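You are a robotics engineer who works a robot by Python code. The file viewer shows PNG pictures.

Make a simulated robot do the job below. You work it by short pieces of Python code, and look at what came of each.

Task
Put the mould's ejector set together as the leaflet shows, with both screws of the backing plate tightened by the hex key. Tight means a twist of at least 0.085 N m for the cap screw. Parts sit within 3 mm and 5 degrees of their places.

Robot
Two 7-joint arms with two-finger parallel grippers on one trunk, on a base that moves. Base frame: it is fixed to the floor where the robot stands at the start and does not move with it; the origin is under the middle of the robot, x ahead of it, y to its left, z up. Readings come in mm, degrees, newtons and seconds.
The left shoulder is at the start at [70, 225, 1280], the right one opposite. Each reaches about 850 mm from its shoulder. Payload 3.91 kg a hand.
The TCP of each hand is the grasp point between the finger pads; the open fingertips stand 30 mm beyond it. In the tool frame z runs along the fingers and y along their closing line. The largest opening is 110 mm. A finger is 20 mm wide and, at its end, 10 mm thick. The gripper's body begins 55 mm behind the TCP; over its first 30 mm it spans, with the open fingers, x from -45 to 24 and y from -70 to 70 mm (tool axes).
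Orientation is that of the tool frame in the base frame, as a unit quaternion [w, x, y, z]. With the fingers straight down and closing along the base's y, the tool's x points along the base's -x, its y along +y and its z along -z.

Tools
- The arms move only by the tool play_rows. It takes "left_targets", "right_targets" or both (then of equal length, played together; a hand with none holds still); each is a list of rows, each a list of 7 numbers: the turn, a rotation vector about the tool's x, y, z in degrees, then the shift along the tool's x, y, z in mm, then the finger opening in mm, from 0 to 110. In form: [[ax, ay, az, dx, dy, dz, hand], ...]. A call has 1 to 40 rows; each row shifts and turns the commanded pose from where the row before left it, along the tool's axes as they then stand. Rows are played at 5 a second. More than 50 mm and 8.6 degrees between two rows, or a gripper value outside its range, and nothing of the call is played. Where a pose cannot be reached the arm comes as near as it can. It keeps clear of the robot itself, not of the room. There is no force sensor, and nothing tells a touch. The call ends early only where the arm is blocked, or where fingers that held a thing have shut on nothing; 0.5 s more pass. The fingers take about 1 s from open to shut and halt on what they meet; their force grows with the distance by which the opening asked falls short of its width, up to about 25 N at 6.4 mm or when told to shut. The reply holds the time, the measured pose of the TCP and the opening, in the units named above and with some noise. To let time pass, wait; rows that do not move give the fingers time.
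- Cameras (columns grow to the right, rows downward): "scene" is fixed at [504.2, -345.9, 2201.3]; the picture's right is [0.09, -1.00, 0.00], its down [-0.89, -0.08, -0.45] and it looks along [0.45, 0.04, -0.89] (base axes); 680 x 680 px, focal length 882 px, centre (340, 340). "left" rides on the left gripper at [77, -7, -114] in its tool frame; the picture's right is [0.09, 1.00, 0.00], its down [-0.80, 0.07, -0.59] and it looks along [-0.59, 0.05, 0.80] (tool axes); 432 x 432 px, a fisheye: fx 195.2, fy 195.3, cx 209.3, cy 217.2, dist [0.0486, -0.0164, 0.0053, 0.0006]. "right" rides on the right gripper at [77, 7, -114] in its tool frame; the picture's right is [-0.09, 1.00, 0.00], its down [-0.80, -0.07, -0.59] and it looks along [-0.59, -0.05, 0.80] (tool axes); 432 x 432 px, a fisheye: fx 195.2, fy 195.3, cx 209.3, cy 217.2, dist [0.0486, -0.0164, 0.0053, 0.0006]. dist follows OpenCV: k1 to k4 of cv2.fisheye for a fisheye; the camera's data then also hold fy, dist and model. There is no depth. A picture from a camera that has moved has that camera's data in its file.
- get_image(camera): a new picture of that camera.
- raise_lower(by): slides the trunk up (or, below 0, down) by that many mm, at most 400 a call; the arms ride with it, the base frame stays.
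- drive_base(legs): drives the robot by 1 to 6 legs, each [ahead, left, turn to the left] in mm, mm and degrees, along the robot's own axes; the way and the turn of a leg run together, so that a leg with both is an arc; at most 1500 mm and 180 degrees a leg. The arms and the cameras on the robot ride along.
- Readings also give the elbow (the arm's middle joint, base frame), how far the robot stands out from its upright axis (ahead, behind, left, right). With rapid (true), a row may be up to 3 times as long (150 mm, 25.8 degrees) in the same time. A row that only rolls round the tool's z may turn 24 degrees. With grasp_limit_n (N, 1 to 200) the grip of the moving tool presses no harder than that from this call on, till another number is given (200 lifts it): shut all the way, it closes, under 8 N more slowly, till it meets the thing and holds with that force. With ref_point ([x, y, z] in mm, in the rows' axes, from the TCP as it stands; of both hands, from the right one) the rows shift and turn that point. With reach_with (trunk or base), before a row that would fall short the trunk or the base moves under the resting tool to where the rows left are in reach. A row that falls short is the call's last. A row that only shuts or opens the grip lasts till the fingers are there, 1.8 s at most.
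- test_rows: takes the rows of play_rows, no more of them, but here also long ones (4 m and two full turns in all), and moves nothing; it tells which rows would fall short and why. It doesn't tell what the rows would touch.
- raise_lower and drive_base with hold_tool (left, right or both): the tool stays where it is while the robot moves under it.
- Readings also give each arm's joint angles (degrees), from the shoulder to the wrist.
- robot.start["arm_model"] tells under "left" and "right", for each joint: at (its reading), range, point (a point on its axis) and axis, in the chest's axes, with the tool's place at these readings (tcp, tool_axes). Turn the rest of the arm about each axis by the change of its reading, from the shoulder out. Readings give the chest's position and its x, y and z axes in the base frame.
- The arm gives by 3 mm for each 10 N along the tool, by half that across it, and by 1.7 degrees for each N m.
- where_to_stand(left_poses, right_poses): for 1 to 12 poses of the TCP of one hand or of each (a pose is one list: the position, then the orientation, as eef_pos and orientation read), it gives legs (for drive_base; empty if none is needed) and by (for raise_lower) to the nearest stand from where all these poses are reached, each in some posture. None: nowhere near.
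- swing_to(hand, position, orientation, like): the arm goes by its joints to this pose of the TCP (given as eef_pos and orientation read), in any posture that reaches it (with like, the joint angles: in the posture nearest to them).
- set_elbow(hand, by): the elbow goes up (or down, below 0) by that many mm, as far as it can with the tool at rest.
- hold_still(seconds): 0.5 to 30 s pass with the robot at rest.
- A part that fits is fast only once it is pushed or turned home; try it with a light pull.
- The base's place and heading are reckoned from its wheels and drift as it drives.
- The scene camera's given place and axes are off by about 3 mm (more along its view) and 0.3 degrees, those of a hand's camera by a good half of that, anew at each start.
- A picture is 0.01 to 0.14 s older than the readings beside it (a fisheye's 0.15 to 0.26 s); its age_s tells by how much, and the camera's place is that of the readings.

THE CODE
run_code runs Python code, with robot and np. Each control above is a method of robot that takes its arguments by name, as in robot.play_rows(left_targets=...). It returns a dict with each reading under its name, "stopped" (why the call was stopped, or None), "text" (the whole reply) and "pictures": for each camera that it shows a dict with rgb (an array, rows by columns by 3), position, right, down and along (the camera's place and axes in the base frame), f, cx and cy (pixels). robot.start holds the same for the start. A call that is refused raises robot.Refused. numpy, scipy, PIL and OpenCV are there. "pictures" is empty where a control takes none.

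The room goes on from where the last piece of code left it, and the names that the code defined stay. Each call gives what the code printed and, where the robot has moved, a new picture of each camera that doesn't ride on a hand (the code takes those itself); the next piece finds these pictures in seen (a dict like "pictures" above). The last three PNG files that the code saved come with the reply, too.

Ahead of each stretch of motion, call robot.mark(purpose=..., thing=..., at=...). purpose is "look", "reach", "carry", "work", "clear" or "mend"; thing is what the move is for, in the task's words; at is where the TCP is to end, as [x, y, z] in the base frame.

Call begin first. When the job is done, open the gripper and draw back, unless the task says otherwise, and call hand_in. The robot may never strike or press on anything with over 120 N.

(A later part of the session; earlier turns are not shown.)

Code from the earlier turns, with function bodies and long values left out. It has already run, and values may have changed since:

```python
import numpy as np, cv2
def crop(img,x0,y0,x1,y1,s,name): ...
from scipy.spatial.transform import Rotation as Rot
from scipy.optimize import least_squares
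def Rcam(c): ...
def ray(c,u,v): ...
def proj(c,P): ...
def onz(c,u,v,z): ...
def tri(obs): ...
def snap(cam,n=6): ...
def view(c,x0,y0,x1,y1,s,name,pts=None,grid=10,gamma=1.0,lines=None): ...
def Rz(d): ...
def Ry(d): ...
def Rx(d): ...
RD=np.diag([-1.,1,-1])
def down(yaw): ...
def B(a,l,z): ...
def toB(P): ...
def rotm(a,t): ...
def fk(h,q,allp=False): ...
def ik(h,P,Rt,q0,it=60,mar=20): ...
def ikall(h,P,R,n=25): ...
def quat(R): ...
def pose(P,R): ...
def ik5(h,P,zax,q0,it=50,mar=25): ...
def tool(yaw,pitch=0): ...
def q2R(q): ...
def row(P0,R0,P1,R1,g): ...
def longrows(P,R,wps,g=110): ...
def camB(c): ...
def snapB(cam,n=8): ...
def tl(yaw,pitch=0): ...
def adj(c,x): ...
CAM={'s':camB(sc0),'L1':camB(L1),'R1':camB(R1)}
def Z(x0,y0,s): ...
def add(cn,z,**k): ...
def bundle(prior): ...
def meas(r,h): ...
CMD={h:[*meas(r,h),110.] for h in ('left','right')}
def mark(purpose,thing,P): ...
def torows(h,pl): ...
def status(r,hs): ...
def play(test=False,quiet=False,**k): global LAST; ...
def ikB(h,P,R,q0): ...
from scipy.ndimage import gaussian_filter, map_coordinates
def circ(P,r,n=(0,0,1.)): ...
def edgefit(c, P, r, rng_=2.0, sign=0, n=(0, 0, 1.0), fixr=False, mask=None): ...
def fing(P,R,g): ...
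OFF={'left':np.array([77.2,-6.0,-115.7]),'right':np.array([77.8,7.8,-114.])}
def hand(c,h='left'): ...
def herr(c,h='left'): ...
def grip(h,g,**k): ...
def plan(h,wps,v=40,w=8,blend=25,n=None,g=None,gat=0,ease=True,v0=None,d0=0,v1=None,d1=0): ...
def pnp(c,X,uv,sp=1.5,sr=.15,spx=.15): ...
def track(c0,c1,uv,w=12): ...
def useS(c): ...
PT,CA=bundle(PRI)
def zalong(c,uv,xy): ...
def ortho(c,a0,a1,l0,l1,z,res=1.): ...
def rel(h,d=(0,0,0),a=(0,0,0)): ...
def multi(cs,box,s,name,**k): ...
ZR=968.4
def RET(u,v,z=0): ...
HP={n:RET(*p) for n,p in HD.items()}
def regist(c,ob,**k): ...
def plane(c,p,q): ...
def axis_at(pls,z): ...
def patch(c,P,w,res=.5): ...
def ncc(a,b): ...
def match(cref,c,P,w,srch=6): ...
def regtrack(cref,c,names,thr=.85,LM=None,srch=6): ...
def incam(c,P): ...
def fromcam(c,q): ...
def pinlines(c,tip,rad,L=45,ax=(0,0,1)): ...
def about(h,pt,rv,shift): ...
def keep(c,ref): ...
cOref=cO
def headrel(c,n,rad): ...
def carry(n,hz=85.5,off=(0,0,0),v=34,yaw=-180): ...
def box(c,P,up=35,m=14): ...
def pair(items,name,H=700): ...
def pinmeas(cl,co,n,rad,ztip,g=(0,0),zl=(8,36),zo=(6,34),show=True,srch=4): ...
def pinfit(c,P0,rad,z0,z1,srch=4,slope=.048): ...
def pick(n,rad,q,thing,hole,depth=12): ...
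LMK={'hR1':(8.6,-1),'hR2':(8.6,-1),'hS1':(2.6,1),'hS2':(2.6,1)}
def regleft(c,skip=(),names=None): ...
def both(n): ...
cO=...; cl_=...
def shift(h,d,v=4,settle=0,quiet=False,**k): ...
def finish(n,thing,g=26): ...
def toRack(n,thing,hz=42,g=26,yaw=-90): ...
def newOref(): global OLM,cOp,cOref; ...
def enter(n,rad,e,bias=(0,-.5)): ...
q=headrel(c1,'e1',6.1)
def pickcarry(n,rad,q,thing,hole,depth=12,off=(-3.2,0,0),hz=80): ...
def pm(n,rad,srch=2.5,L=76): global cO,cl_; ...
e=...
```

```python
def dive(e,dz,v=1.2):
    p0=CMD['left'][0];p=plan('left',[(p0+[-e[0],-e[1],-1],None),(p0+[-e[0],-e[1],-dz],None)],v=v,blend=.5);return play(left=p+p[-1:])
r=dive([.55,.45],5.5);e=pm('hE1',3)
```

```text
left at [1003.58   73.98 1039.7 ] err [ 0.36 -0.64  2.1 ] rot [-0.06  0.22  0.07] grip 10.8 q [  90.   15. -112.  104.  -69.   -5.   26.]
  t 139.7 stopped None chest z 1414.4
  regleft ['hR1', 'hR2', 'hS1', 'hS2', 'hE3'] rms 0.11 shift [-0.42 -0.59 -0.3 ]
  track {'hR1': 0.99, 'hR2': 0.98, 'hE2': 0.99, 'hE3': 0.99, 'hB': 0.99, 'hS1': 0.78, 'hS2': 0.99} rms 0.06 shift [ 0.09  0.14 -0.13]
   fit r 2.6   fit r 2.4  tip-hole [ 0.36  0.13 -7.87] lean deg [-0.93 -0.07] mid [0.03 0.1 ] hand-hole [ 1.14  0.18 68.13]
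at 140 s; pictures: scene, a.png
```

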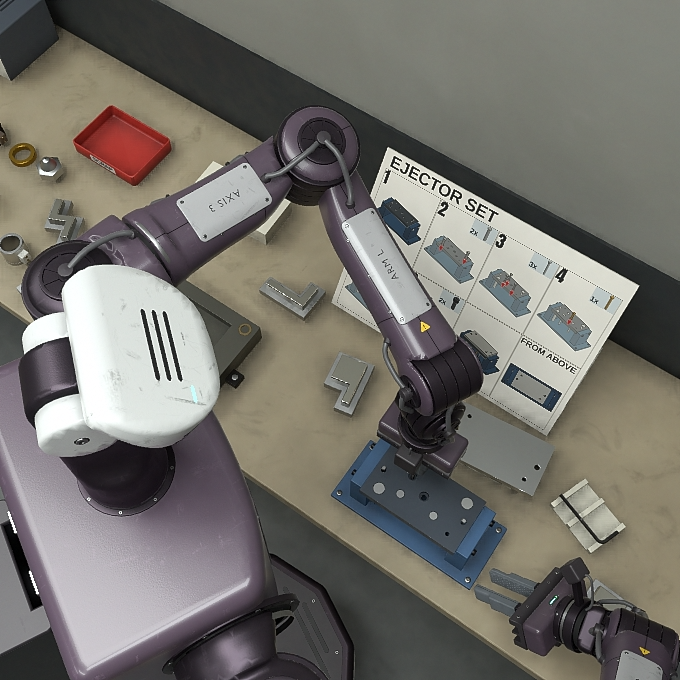

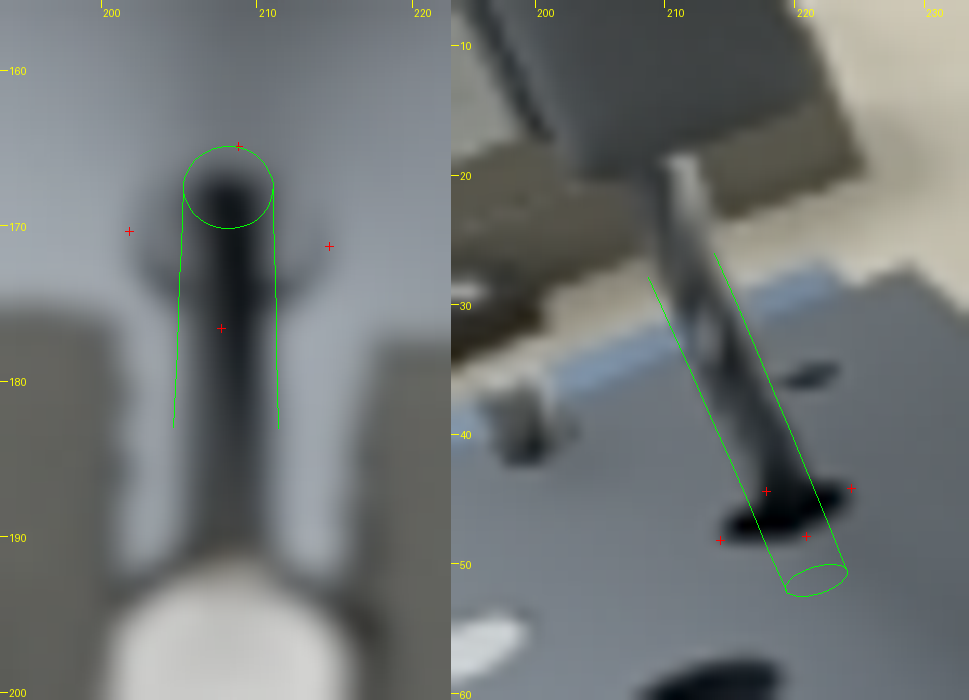

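```python
z0=e[2];r=shift('left',[-.1,-.1,-5],v=2.5,settle=1);e=pm('hE1',3);assert e[2]<z0-3.5
r=finish('hE1','third ejector pin')
EL=np.array([-1.6,-1.0,-.7])
r=toRack('br','brass pin in the rack',g=29)
c1=snapB('left');herr(c1);q=headrel(c1,'br',7.1);view(c1,150,60,300,235,6,'c.png',pts=proj(c1,[hand(c1)[0]+hand(c1)[1]@q]));CAM['Lbr']=c1
view(snapB('right'),160,20,290,125,7,'b.png',gamma=.7);newOref()
```

```text
left at [1003.18   73.06 1034.6 ] err [ 0.06 -1.46  2.  ] rot [-0.06  0.22  0.07] grip 10.8 q [  90.   15. -112.  103.  -68.   -5.   26.]
  t 140.8 stopped None chest z 1414.4
  regleft ['hR1', 'hR2', 'hS1', 'hS2', 'hE2', 'hE3'] rms 0.1 shift [-0.14 -0.24 -0.84]
  track {'hR1': 0.99, 'hR2': 0.99, 'hE2': 0.99, 'hE3': 0.99, 'hB': 0.99, 'hS1': 0.86, 'hS2': 0.99} rms 0.06 shift [ 0.14  0.14 -0.15]
   fit r 2.6   fit r 2.6  tip-hole [ -0.35  -0.33 -13.45] lean deg [0. 0.] mid [-0.35 -0.33] hand-hole [ 0.67 -0.38 62.55]
left at [1003.49   73.93 1003.6 ] err [0.37 0.11 1.75] rot [0.08 0.14 0.07] grip 10.8 q [  86.   14. -114.   99.  -65.   -7.   23.]
  t 142.1 stopped None chest z 1414.4
left at [1003.34   72.58 1003.3 ] err [ 0.22 -1.24  1.45] rot [ 0.11  0.03 -0.05] grip 25.4 q [  86.   13. -114.   99.  -66.   -7.   23.]
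  t 143.3 stopped None chest z 1414.4
left at [1263.83  593.02  994.7 ] err [-0.14 -0.37 -0.25] rot [-0.31 -0.08  0.01] grip 28.7 q [  88.   82. -120.   74.  -58.    8.   23.]
  t 148.2 stopped None chest z 1417.9
 hand(cam) [1262.95  592.69  995.51] minus cmd [-1.01 -0.7   0.56] rot [-0.22 -0.15  0.05]
  head in tool [-1.59  0.34 43.27] r 7.22 fit 0.11
  track {'hR1': 1.0, 'hR2': 1.0, 'hE1': 0.29, 'hE2': 1.0, 'hE3': 1.0, 'hB': 1.0, 'hS1': 1.0, 'hS2': 1.0} rms 0.02 shift [1.01 2.02 0.17]
at 148 s; pictures: scene, a.png, c.png, b.png
```

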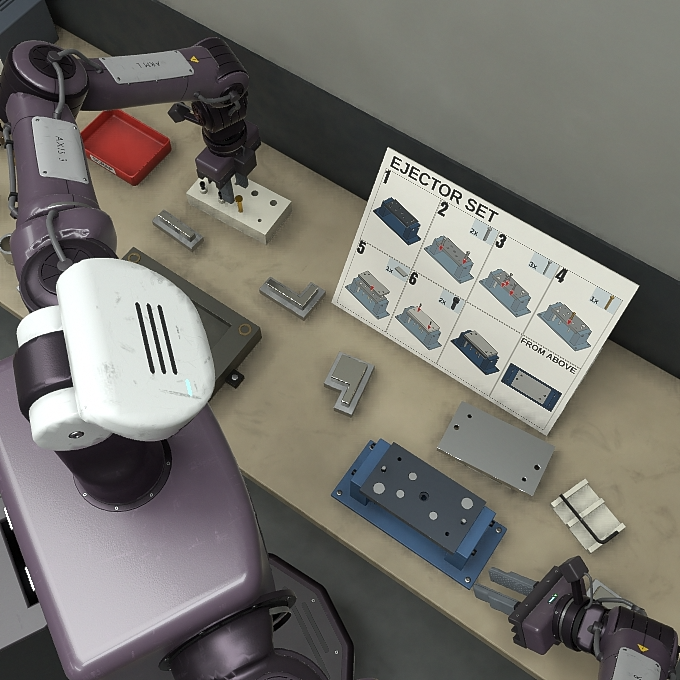

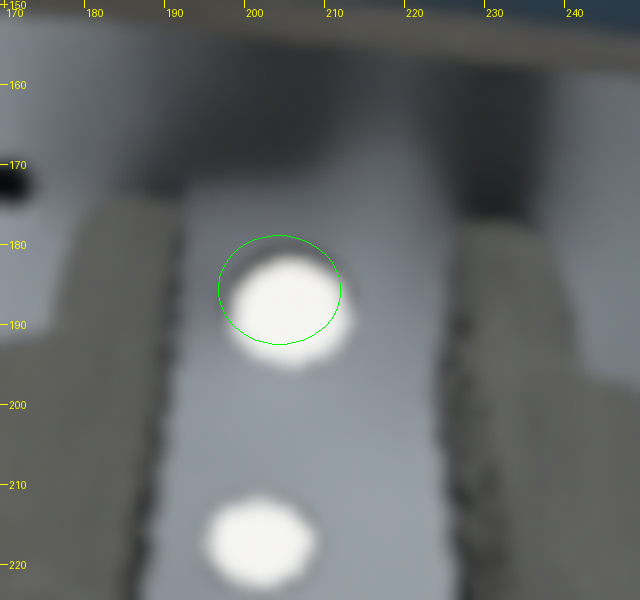

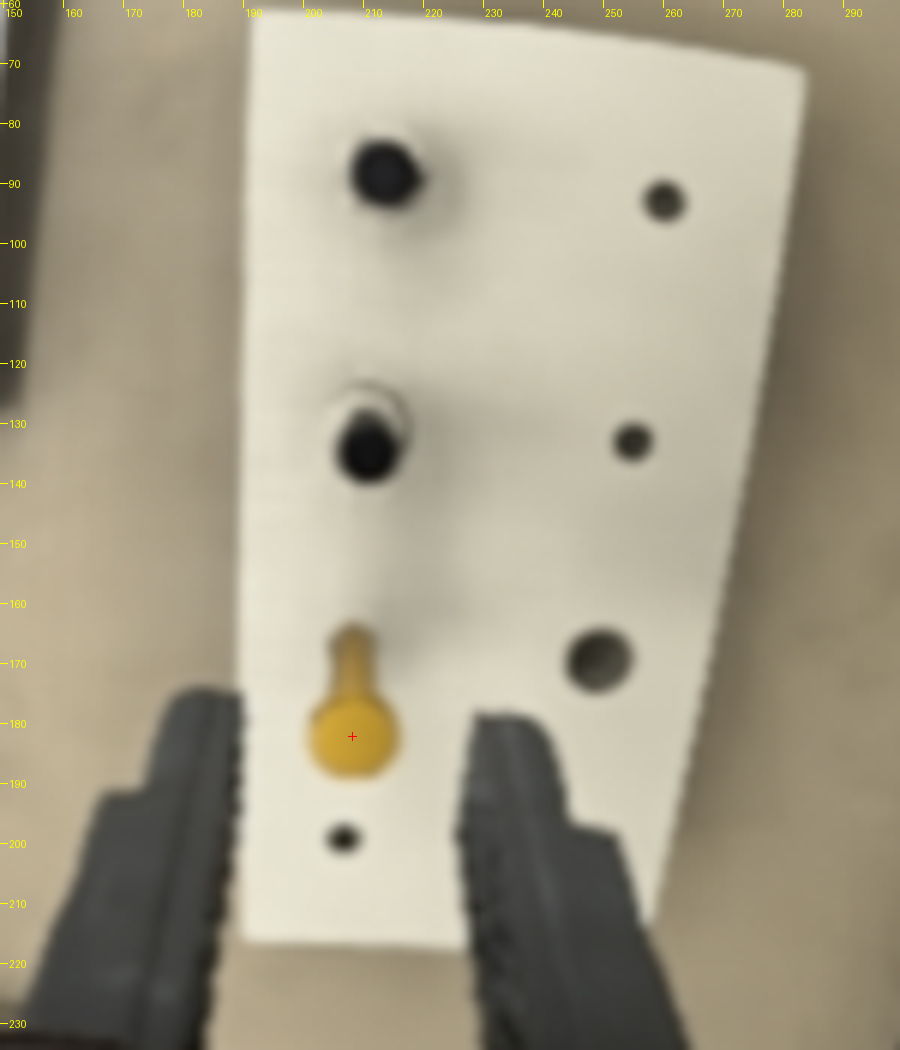

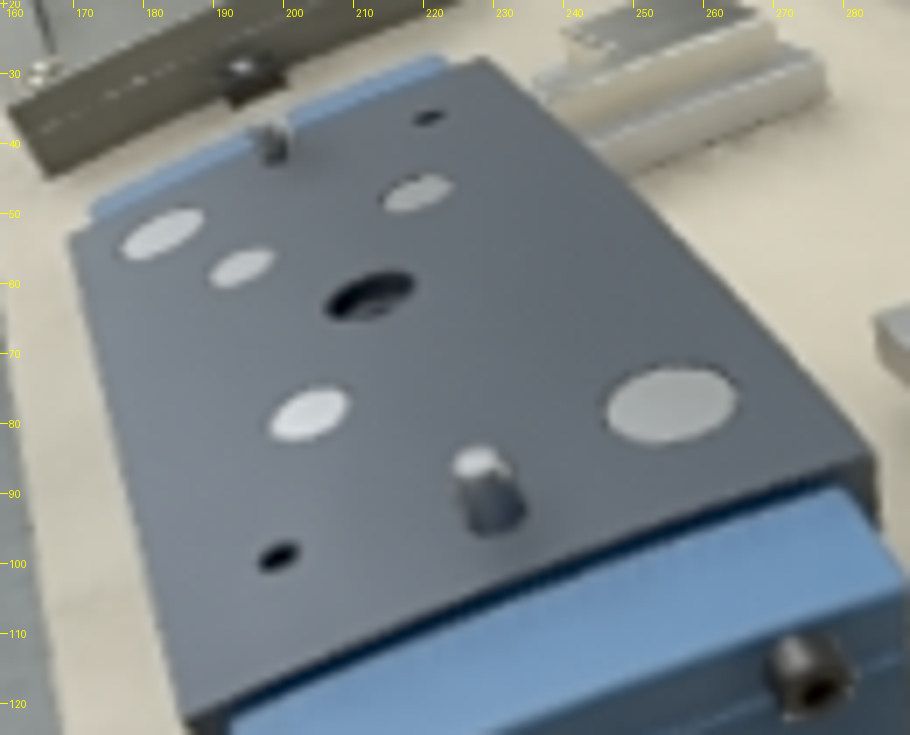

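```python
LMK.update(hE1=(6.2,-1))
r=pickcarry('br',7.1,q,'brass pin to the centre hole of the retainer plate','hB',off=(-4.0,0,0))
e=pm('hB',4,srch=4)
```

```text
head in tool [ 0.88  0.86 11.08] r 7.16 fit 0.15
left at [1265.39  591.49  963.3 ] err [ 0.22 -0.01 -0.38] rot [-0.2   0.12  0.01] grip 12.6 q [  82.   78. -122.   70.  -52.   11.   25.]
  t 151.1 stopped None chest z 1417.9
rows 31
left at [ 984.29   43.3  1050.5 ] err [-1.07 -1.5   2.1 ] rot [-0.22 -0.06 -0.05] grip 12.6 q [  91.    9. -110.  100.  -70.   -3.   29.]
  t 158.6 stopped None chest z 1416.5
  regleft ['hR1', 'hR2', 'hS1', 'hS2', 'hE2', 'hE3', 'hE1'] rms 0.18 shift [-0.13 -0.11 -0.3 ]
  track {'hR1': 0.99, 'hR2': 0.99, 'hE1': 0.96, 'hE2': 0.99, 'hE3': 0.99, 'hS1': 0.97, 'hS2': 1.0} rms 0.06 shift [ 0.12  0.18 -0.48]
   fit r 3.6   fit r 3.8  tip-hole [ 0.34 -0.57  2.34] lean deg [-0.46 -0.04] mid [ 0.18 -0.59] hand-hole [-1.15 -0.68 78.34]
at 159 s; pictures: scene, c.png, a.png
```

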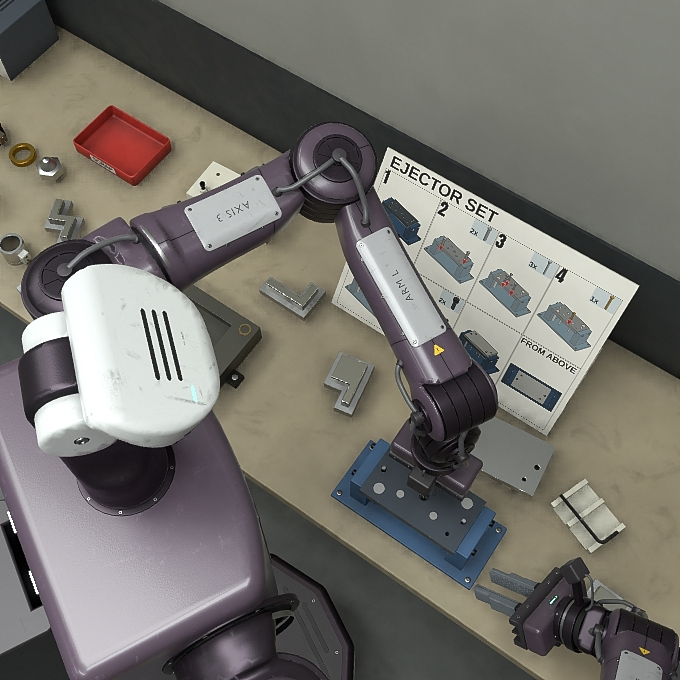

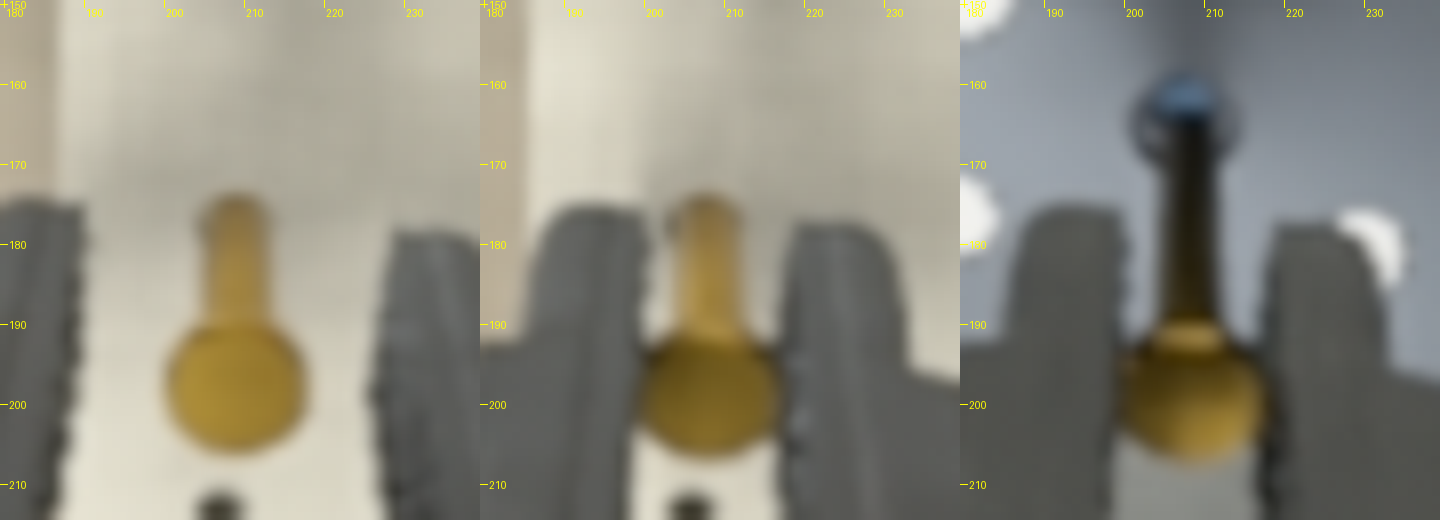

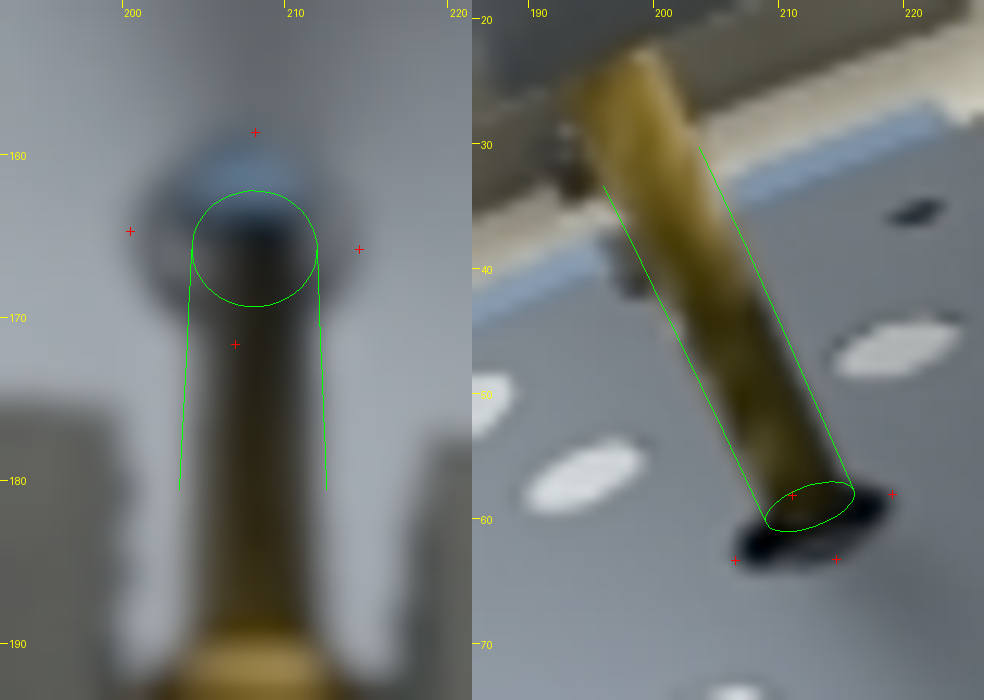

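```python
r=shift('left',[-.5,-.5,-5],v=1.6,settle=2);e=pm('hB',4)
if np.hypot(*e[:2])<1.1:
    r=dive(e,7);e=pm('hB',4)
```

```text
left at [ 985.18   44.15 1045.8 ] err [ 0.32 -0.15  2.4 ] rot [-0.22 -0.06 -0.05] grip 12.6 q [  91.    8. -111.  100.  -69.   -3.   29.]
  t 160.1 stopped None chest z 1416.6
  regleft ['hR1', 'hR2', 'hS1', 'hS2', 'hE2', 'hE3', 'hE1'] rms 0.17 shift [ 0.48  0.88 -0.05]
  track {'hR1': 0.99, 'hR2': 0.99, 'hE1': 0.95, 'hE2': 0.99, 'hE3': 0.99, 'hS1': 0.97, 'hS2': 1.0} rms 0.04 shift [ 0.24  0.39 -0.7 ]
   fit r 3.7   fit r 3.7  tip-hole [ 0.45 -0.56 -2.39] lean deg [-0.69 -0.06] mid [ 0.21 -0.58] hand-hole [-1.04 -0.54 73.61]
left at [ 984.85   45.34 1038.7 ] err [0.39 0.47 2.3 ] rot [-0.22 -0.06 -0.05] grip 12.6 q [  90.    8. -112.   99.  -68.   -3.   29.]
  t 162.0 stopped None chest z 1416.6
  regleft ['hR1', 'hR2', 'hS1', 'hS2', 'hE2', 'hE3', 'hE1'] rms 0.13 shift [-0.77 -0.01 -1.46]
  track {'hR1': 0.99, 'hR2': 0.99, 'hE1': 0.96, 'hE2': 0.99, 'hE3': 0.99, 'hS1': 0.97, 'hS2': 0.99} rms 0.07 shift [ 0.14  0.33 -0.44]
   fit r 3.7   fit r 3.6  tip-hole [ 0.26 -0.08 -9.28] lean deg [-1.16 -0.09] mid [-0.15 -0.11] hand-hole [-1.23 -0.18 66.72]
at 162 s; pictures: scene, a.png
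```

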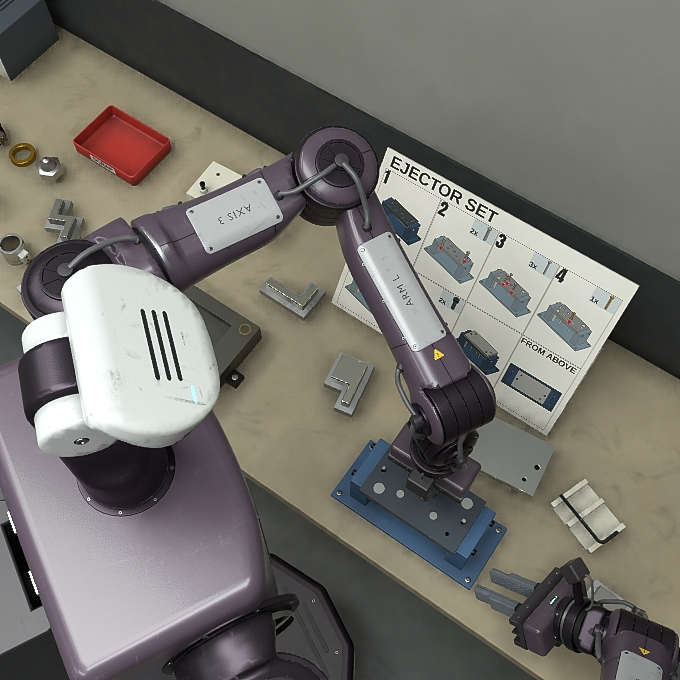

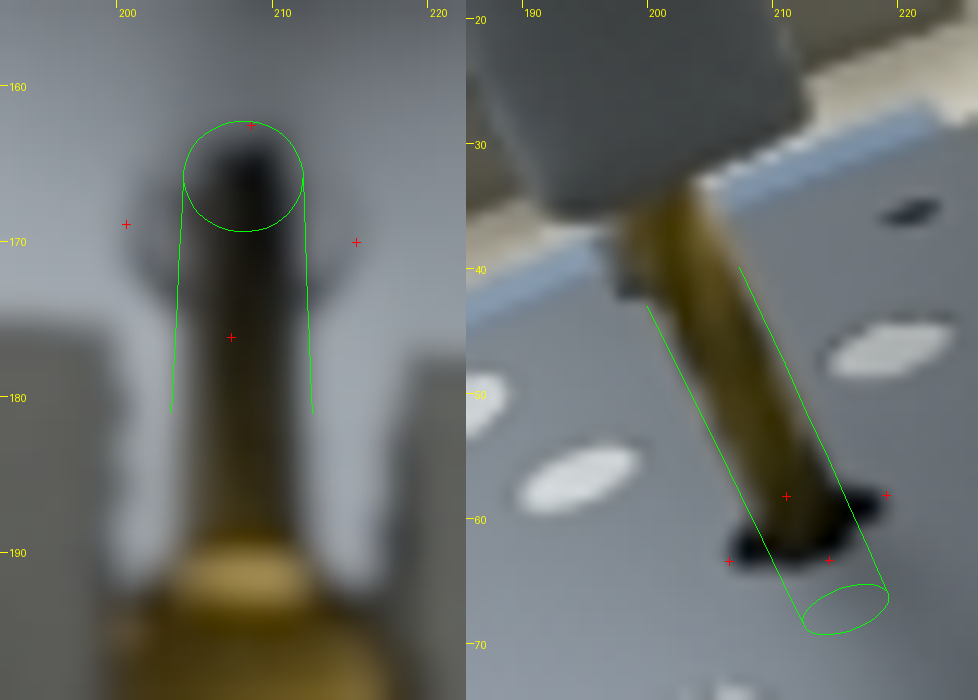

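```python
r=finish('hB','brass pin',g=30)
z=Z(30,15,7);print('FR top',PT['pFR'],'bottom',zalong(CA['R1'],z(620,578),PT['pFR'][:2]))
PC=(PT['pD1']+PT['pD2']+PT['pS1']+PT['pS2'])/4;u=PT['pD1']-PT['pD2'];angP=np.degrees(np.arctan2(u[1],u[0]));print(PC,angP,np.linalg.norm(u))
print('leaflet foot',[onz(CA['s'],u_,v_,882).round() for u_,v_ in [(546.5,435.5),(474,390)]],[onz(CAM['R10'],u_,v_,882).round() for u_,v_ in [(261,75),(200,64.5)]])
view(cOref,260,20,400,150,8,'b.png',gamma=.7,pts=proj(cOref,[PT[n] for n in ('pFR','pFL','pD1','pD2','pS1','pS2')]+[PT[n]-[0,0,10] for n in ('pFR','pFL')]))
```

```text
left at [ 985.39   42.77 1002.9 ] err [ 0.92 -1.4   1.42] rot [-0.08 -0.14 -0.05] grip 12.6 q [  87.    7. -115.   95.  -65.   -6.   26.]
  t 163.3 stopped None chest z 1416.6
left at [ 985.03   43.61 1002.5 ] err [ 0.56 -0.56  1.02] rot [-0.08 -0.14 -0.05] grip 29.5 q [  87.    7. -115.   95.  -65.   -6.   26.]
  t 164.2 stopped None chest z 1416.6
FR top [1091.21  -85.64  910.71] bottom [1090.67  -85.27  898.5 ]
[1129.26   -1.93  910.4 ] 95.24194790664455 136.83597004048093
leaflet foot [array([1202.,  -58.,  882.]), array([1206.,   77.,  882.])] [array([1204.,  -60.,  882.]), array([1209.,   52.,  882.])]
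at 164 s; pictures: scene, a.png, b.png
```

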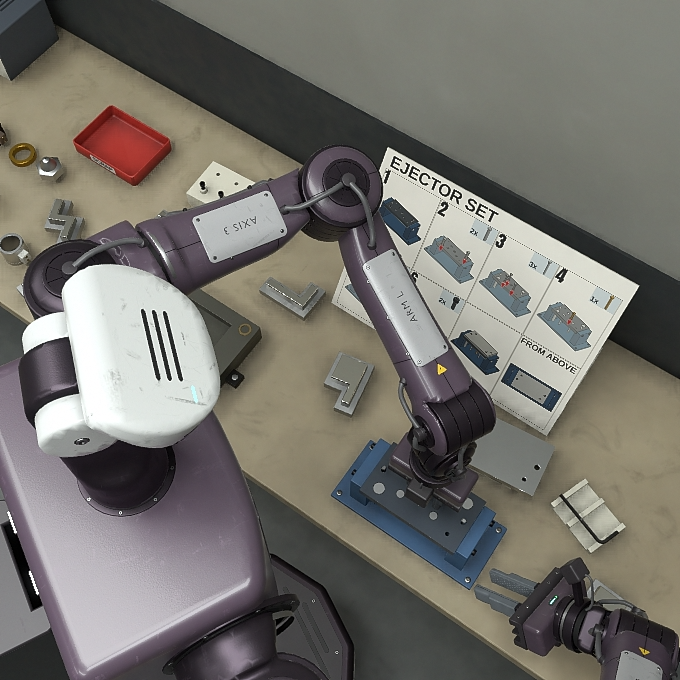

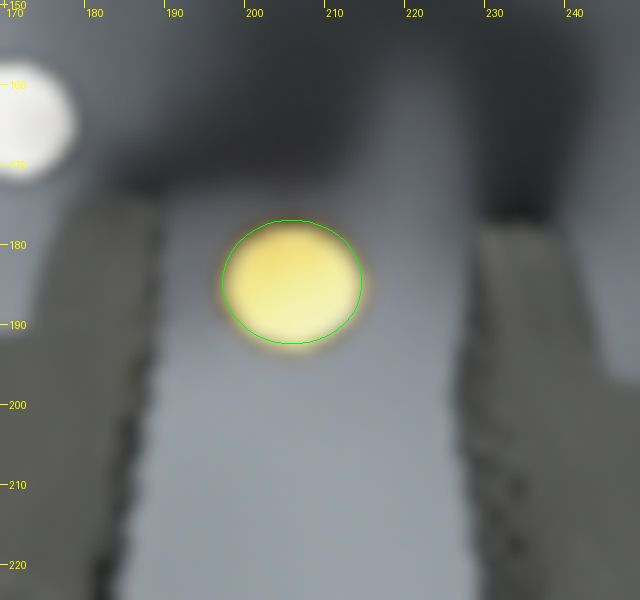

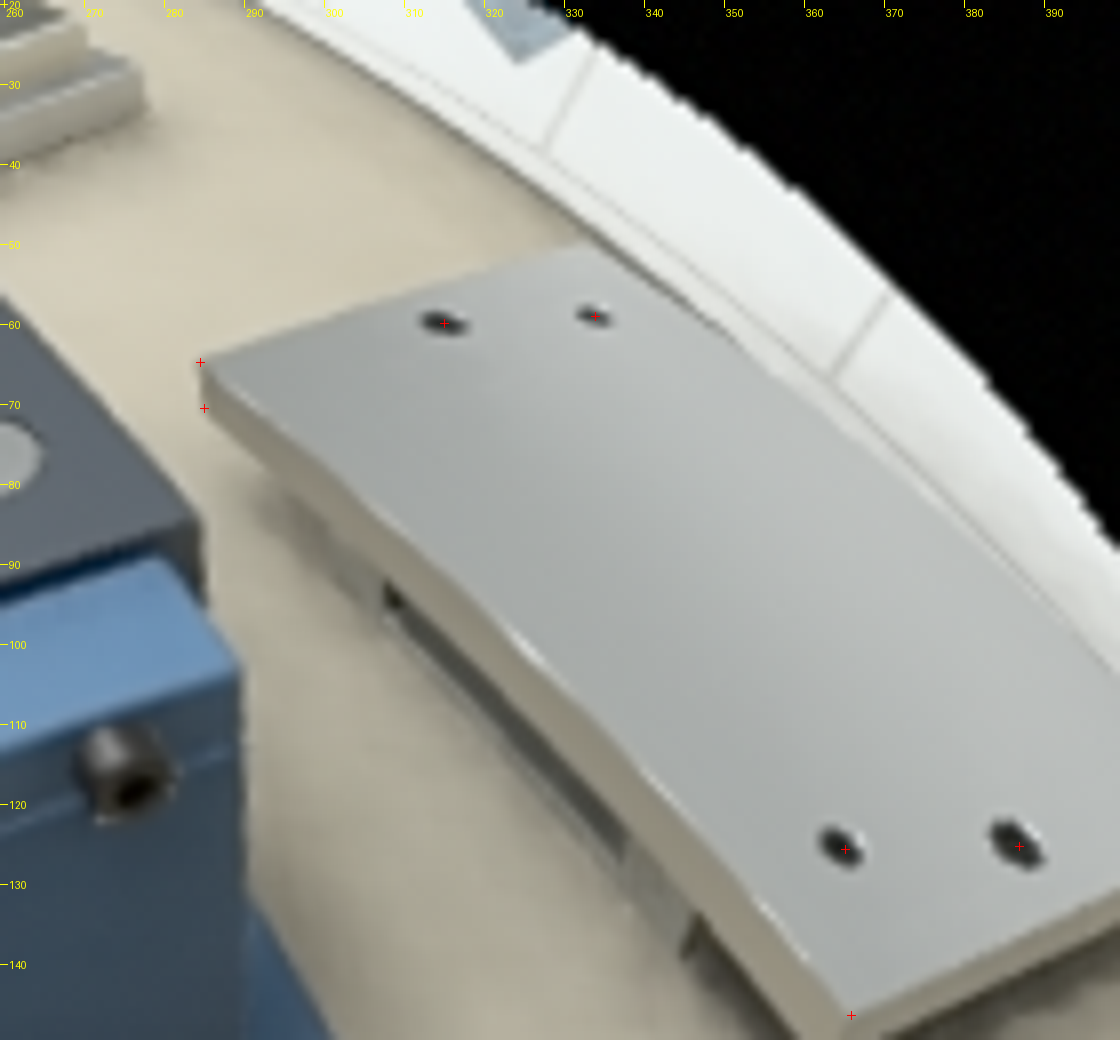

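```python
EF=np.array([-3,0,-1.5]);tg=PC-EF
mark('reach','backing plate',PC+[0,0,18])
p0=CMD['left'][0]
pl=plan('left',[(p0+[0,0,32],None),([tg[0],tg[1],1030],tl(angP-180)),(tg+[0,0,50],None)],v=30,blend=18,v0=12,d0=5,v1=10,g=106,gat=.2)
t=play(test=True,left=pl);assert 'every row' in t,t
r=play(left=pl+pl[-1:]*2)
c1=snapB('left');herr(c1);newOref()
view(c1,90,40,330,245,5,'a.png',pts=proj(c1,[PT[n] for n in ('pFR','pFL','pD1','pD2','pS1','pS2')]));view(cOref,150,0,410,160,5,'b.png',gamma=.7)
```

```text
left at [1133.04   -2.94  963.3 ] err [ 0.79 -1.01  1.4 ] rot [-0.21 -0.15 -0.24] grip 105.8 q [  77.    2. -109.   54.  -67.    0.   88.]
  t 168.3 stopped None chest z 1416.1
 hand(cam) [1130.62   -3.14  963.59] minus cmd [-1.63 -1.21  1.69] rot [-0.12 -0.1  -0.24]
  track {'hR1': 0.99, 'hR2': 0.99, 'hE1': 0.98, 'hE2': 0.99, 'hE3': 0.99, 'hB': 0.37, 'hS1': 0.98, 'hS2': 1.0} rms 0.05 shift [ 0.32 -0.11 -0.4 ]
at 168 s; pictures: scene, a.png, b.png
```

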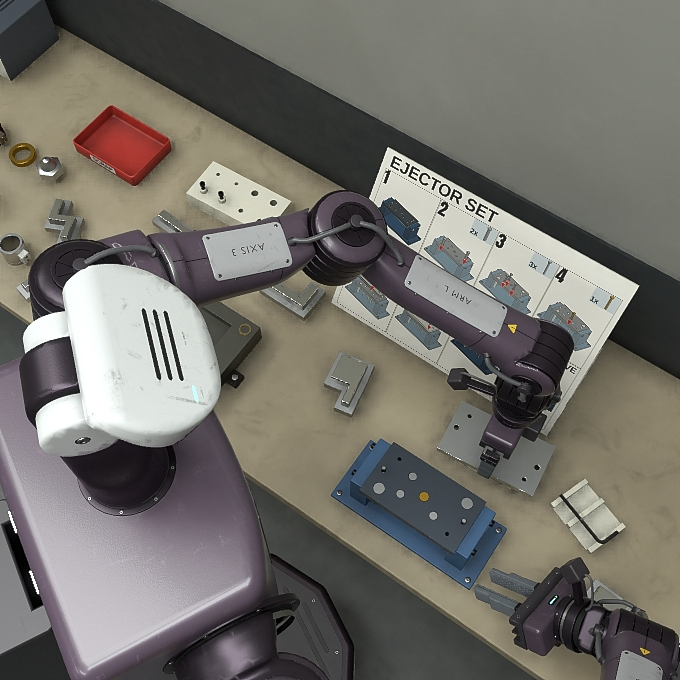

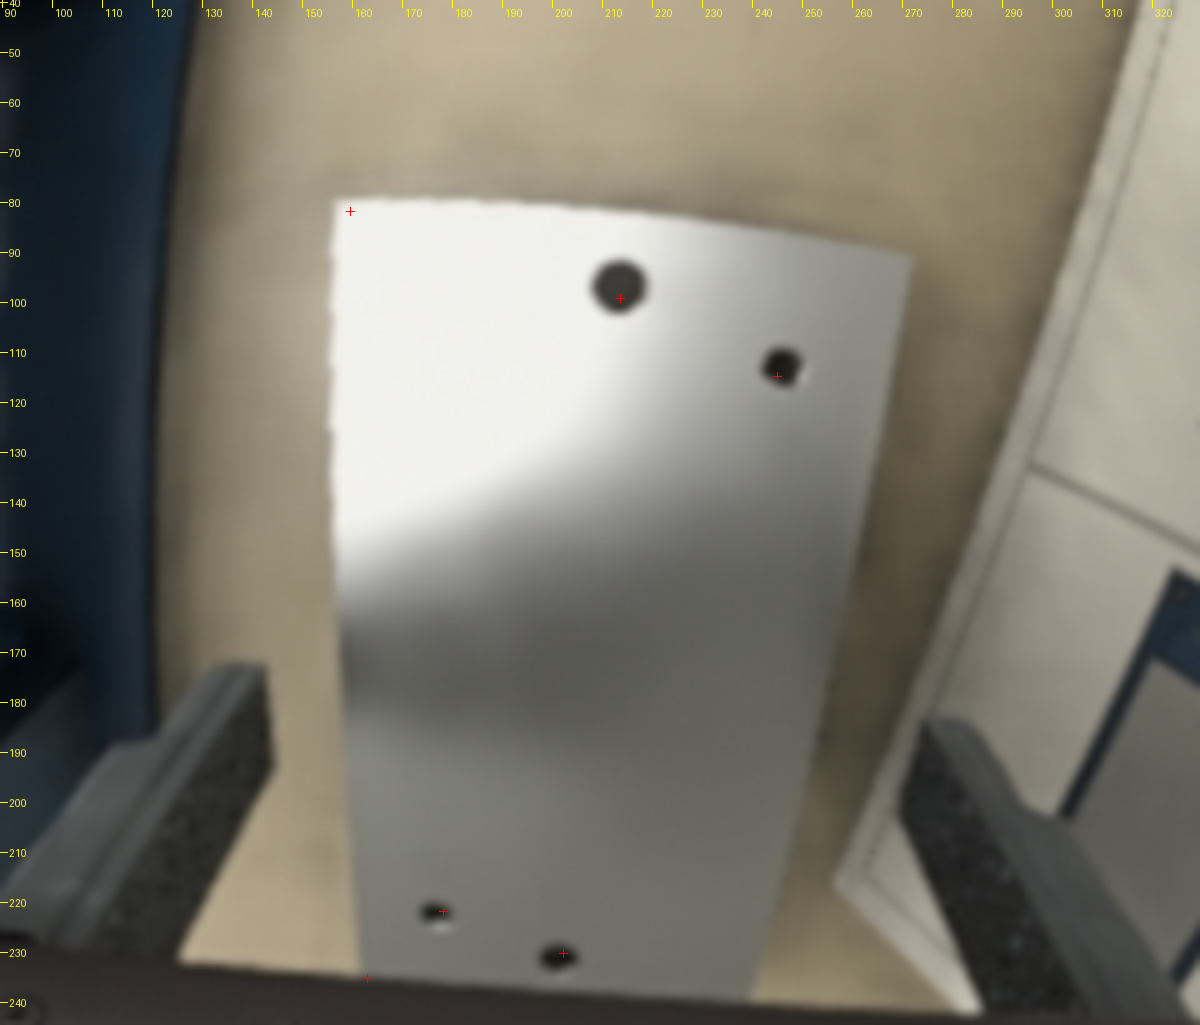

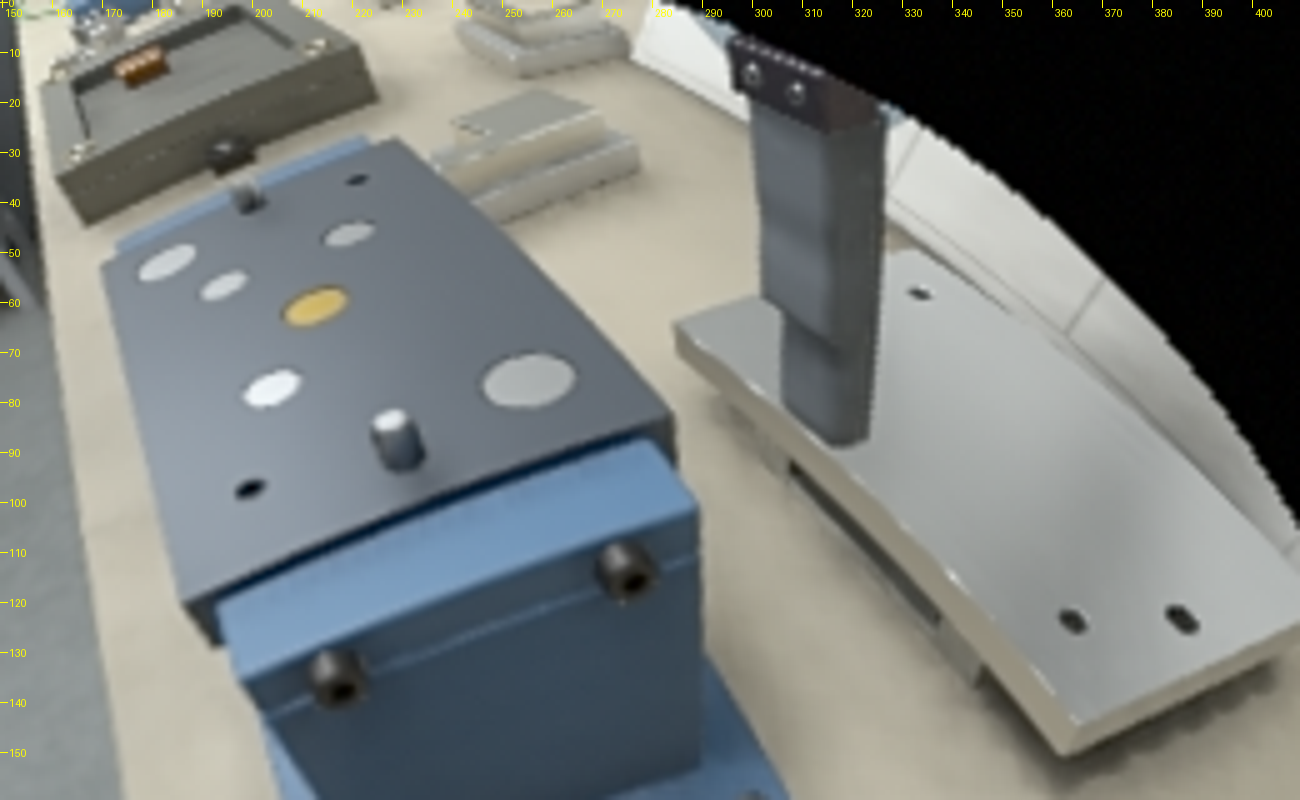

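```python
P,R=hand(c1)
def ontool(c,u,v,z,h='left'):
    P,R=hand(c,h);o=R.T@(c['position']-P);d=R.T@ray(c,u,v);return o+d*(z-o[2])/d[2]
print([ontool(c1,*p,30) for p in [(142.6,172.3),(274,183.5),(186.3,174.7),(231.5,178.8),(144.6,193.3),(268.8,202)]])
def edgepts(c,X,T,srch=3):
    uv=proj(c,X);t=proj(c,X+.5*T)-uv;t/=np.linalg.norm(t,axis=1)[:,None];n=np.c_[-t[:,1],t[:,0]];s=np.arange(-srch,srch+.01,.1)
    I=0
    for k in (-1,0,1):
        q=uv[:,None,:]+n[:,None,:]*s[None,:,None]+k*t[:,None,:];I=I+np.stack([map_coordinates((c['img'][...,j]/255)**1.6,[q[...,1],q[...,0]],order=3) for j in range(3)],-1)
    G=np.linalg.norm(np.gradient(I,axis=1),axis=2);j=G.argmax(1);w=np.minimum(1,G.max(1)/.015)*((j>0)&(j<len(s)-1))
    return uv+n*s[j][:,None],n,w
def segs(lst,step=5):
    X=[];T=[]
    for a,b in lst:
        a=np.array(a,float);b=np.array(b,float);L=np.linalg.norm(b-a)
        for t in np.linspace(0,1,max(2,int(L/step))): X.append(a+(b-a)*t);T.append((b-a)/L)
    return np.array(X),np.array(T)
def ring(p,r,k=4): X=circ(p,r)[::k];return X,np.cross([0,0,1],X-np.array(p))/r
def cat(*ms): return np.vstack([m[0] for m in ms]),np.vstack([m[1] for m in ms])
def objfit(views,P0,R0,sp=(5,5,5),sr=(.3,.3,3),srch=(4,2,1.5)):
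    x=np.zeros(6);mk=lambda x:(P0+x[:3],Rot.from_rotvec(x[3:],degrees=True).as_matrix()@R0)
    for s_ in srch:
        P,R=mk(x);E=[edgepts(c,P+m[0]@R.T,m[1]@R.T,s_) for c,m in views]
        def f(x):
            P,R=mk(x);return np.concatenate([((proj(c,P+m[0]@R.T)-e[0])*e[1]).sum(1)*e[2]/.25 for (c,m),e in zip(views,E)]+[x[:3]/sp,x[3:]/sr])
        s=least_squares(f,x,loss='soft_l1');x=s.x
    print('  objfit',x,'median px',round(.25*np.median(abs(s.fun)),2));return mk(x)
Mtop=cat(segs([((80,-41,0),(80,41,0)),((76,45,0),(-66,45,0)),((76,-45,0),(-66,-45,0))]),ring((68,0,0),4.4),ring((-68,0,0),4.4))
Pp,Rp=objfit([(c1,Mtop)],PC+[0,0,2.5],Rz(angP));q=R.T@(Pp-P);dyaw=Rot.from_matrix(Rp@(R@RD@Rz(180)).T).as_rotvec(degrees=True);print(Pp,q,dyaw)
print(edgefit(c1,Pp+Rp@[68,0,0],4.4),edgefit(c1,Pp+Rp@[58,-27,0],3.3))
view(c1,130,70,290,245,6,'a.png',pts=proj(c1,Pp+Mtop[0]@Rp.T))
z=Z(150,0,5);t_=onz(cOref,*z(1087,727),910.4);print(t_,zalong(cOref,z(1066,757),t_[:2]))
print('fingertip by observer',zalong(cOref,z(868,436),(P+R@[-10,-54.4,30]-(Pp-PC))[:2]))
```

```text
[array([ 10.46, -55.26,  30.  ]), array([ 9.7, 55.7, 30. ]), array([ 10.34, -18.58,  30.  ]), array([ 9.88, 18.5 , 30.  ]), array([ -9.66, -55.21,  30.  ]), array([-9.09, 55.78, 30.  ])]
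  objfit [-1.    2.34  2.84  0.41 -0.05 -0.35] median px 0.11
[1128.25    0.41  915.74] [ 3.85 -2.13 47.84] [ 0.54  0.04 -0.11]
(array([1122.38,   68.25,  916.22]), np.float64(4.068222245534914), np.float64(0.06013285077196786)) (array([1150.19,   60.86,  916.19]), np.float64(2.9318914918705374), np.float64(0.07249299841175695))
[1092.4   -86.36  910.4 ] [1091.96  -85.65  898.48]
fingertip by observer [1076.47  -18.81  935.18]
at 168 s; pictures: a.png
```

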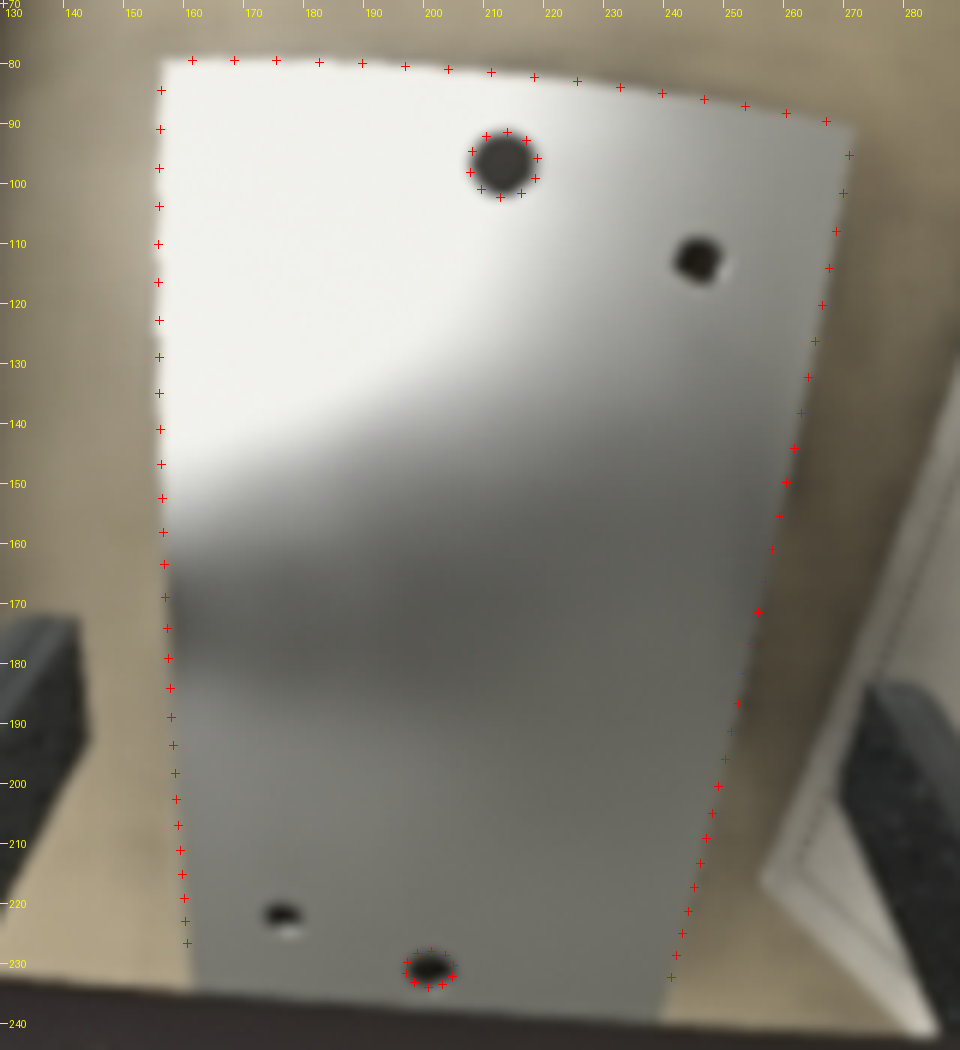

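```python
OFF['left']=np.array([74.9,-5.85,-112.1])
p=plan('left',[rel('left',(2.2,-2.1,14),(0,0,0.1)),rel('left',(2.2,-2.1,35),(0,0,0.1))],v=9,blend=6);r=play(left=p+p[-1:]*2)
c2=snapB('left');P,R=hand(c2)
Mh=cat(segs([((80,-41,0),(80,41,0)),((76,45,0),(18,45,0)),((76,-45,0),(18,-45,0))]),ring((68,0,0),4.2),ring((58,-27,0),3.1))
Pp,Rp=objfit([(c2,Mh)],P+R@[0,0,17],R@RD@Rz(180));print(R.T@(Pp-P),Rot.from_matrix(Rp@(R@RD@Rz(180)).T).as_rotvec(degrees=True))
o=keep(snapB('right'),cOref)
view(c2,110,60,310,245,5,'a.png',pts=proj(c2,Pp+Mh[0]@Rp.T));view(o,280,60,380,155,10,'b.png',gamma=.7)
```

```text
left at [1130.71   -2.08  927.6 ] err [ 0.75 -2.15  0.7 ] rot [-0.21 -0.15 -0.14] grip 105.8 q [  73.   -1. -110.   48.  -63.    0.   85.]
  t 170.2 stopped None chest z 1416.1
  objfit [-0.35  0.02  1.55  0.25 -0.18 -0.17] median px 0.1
[ 0.04 -0.34 15.45] [ 0.25 -0.18 -0.17]
at 170 s; pictures: scene, a.png, b.png
```

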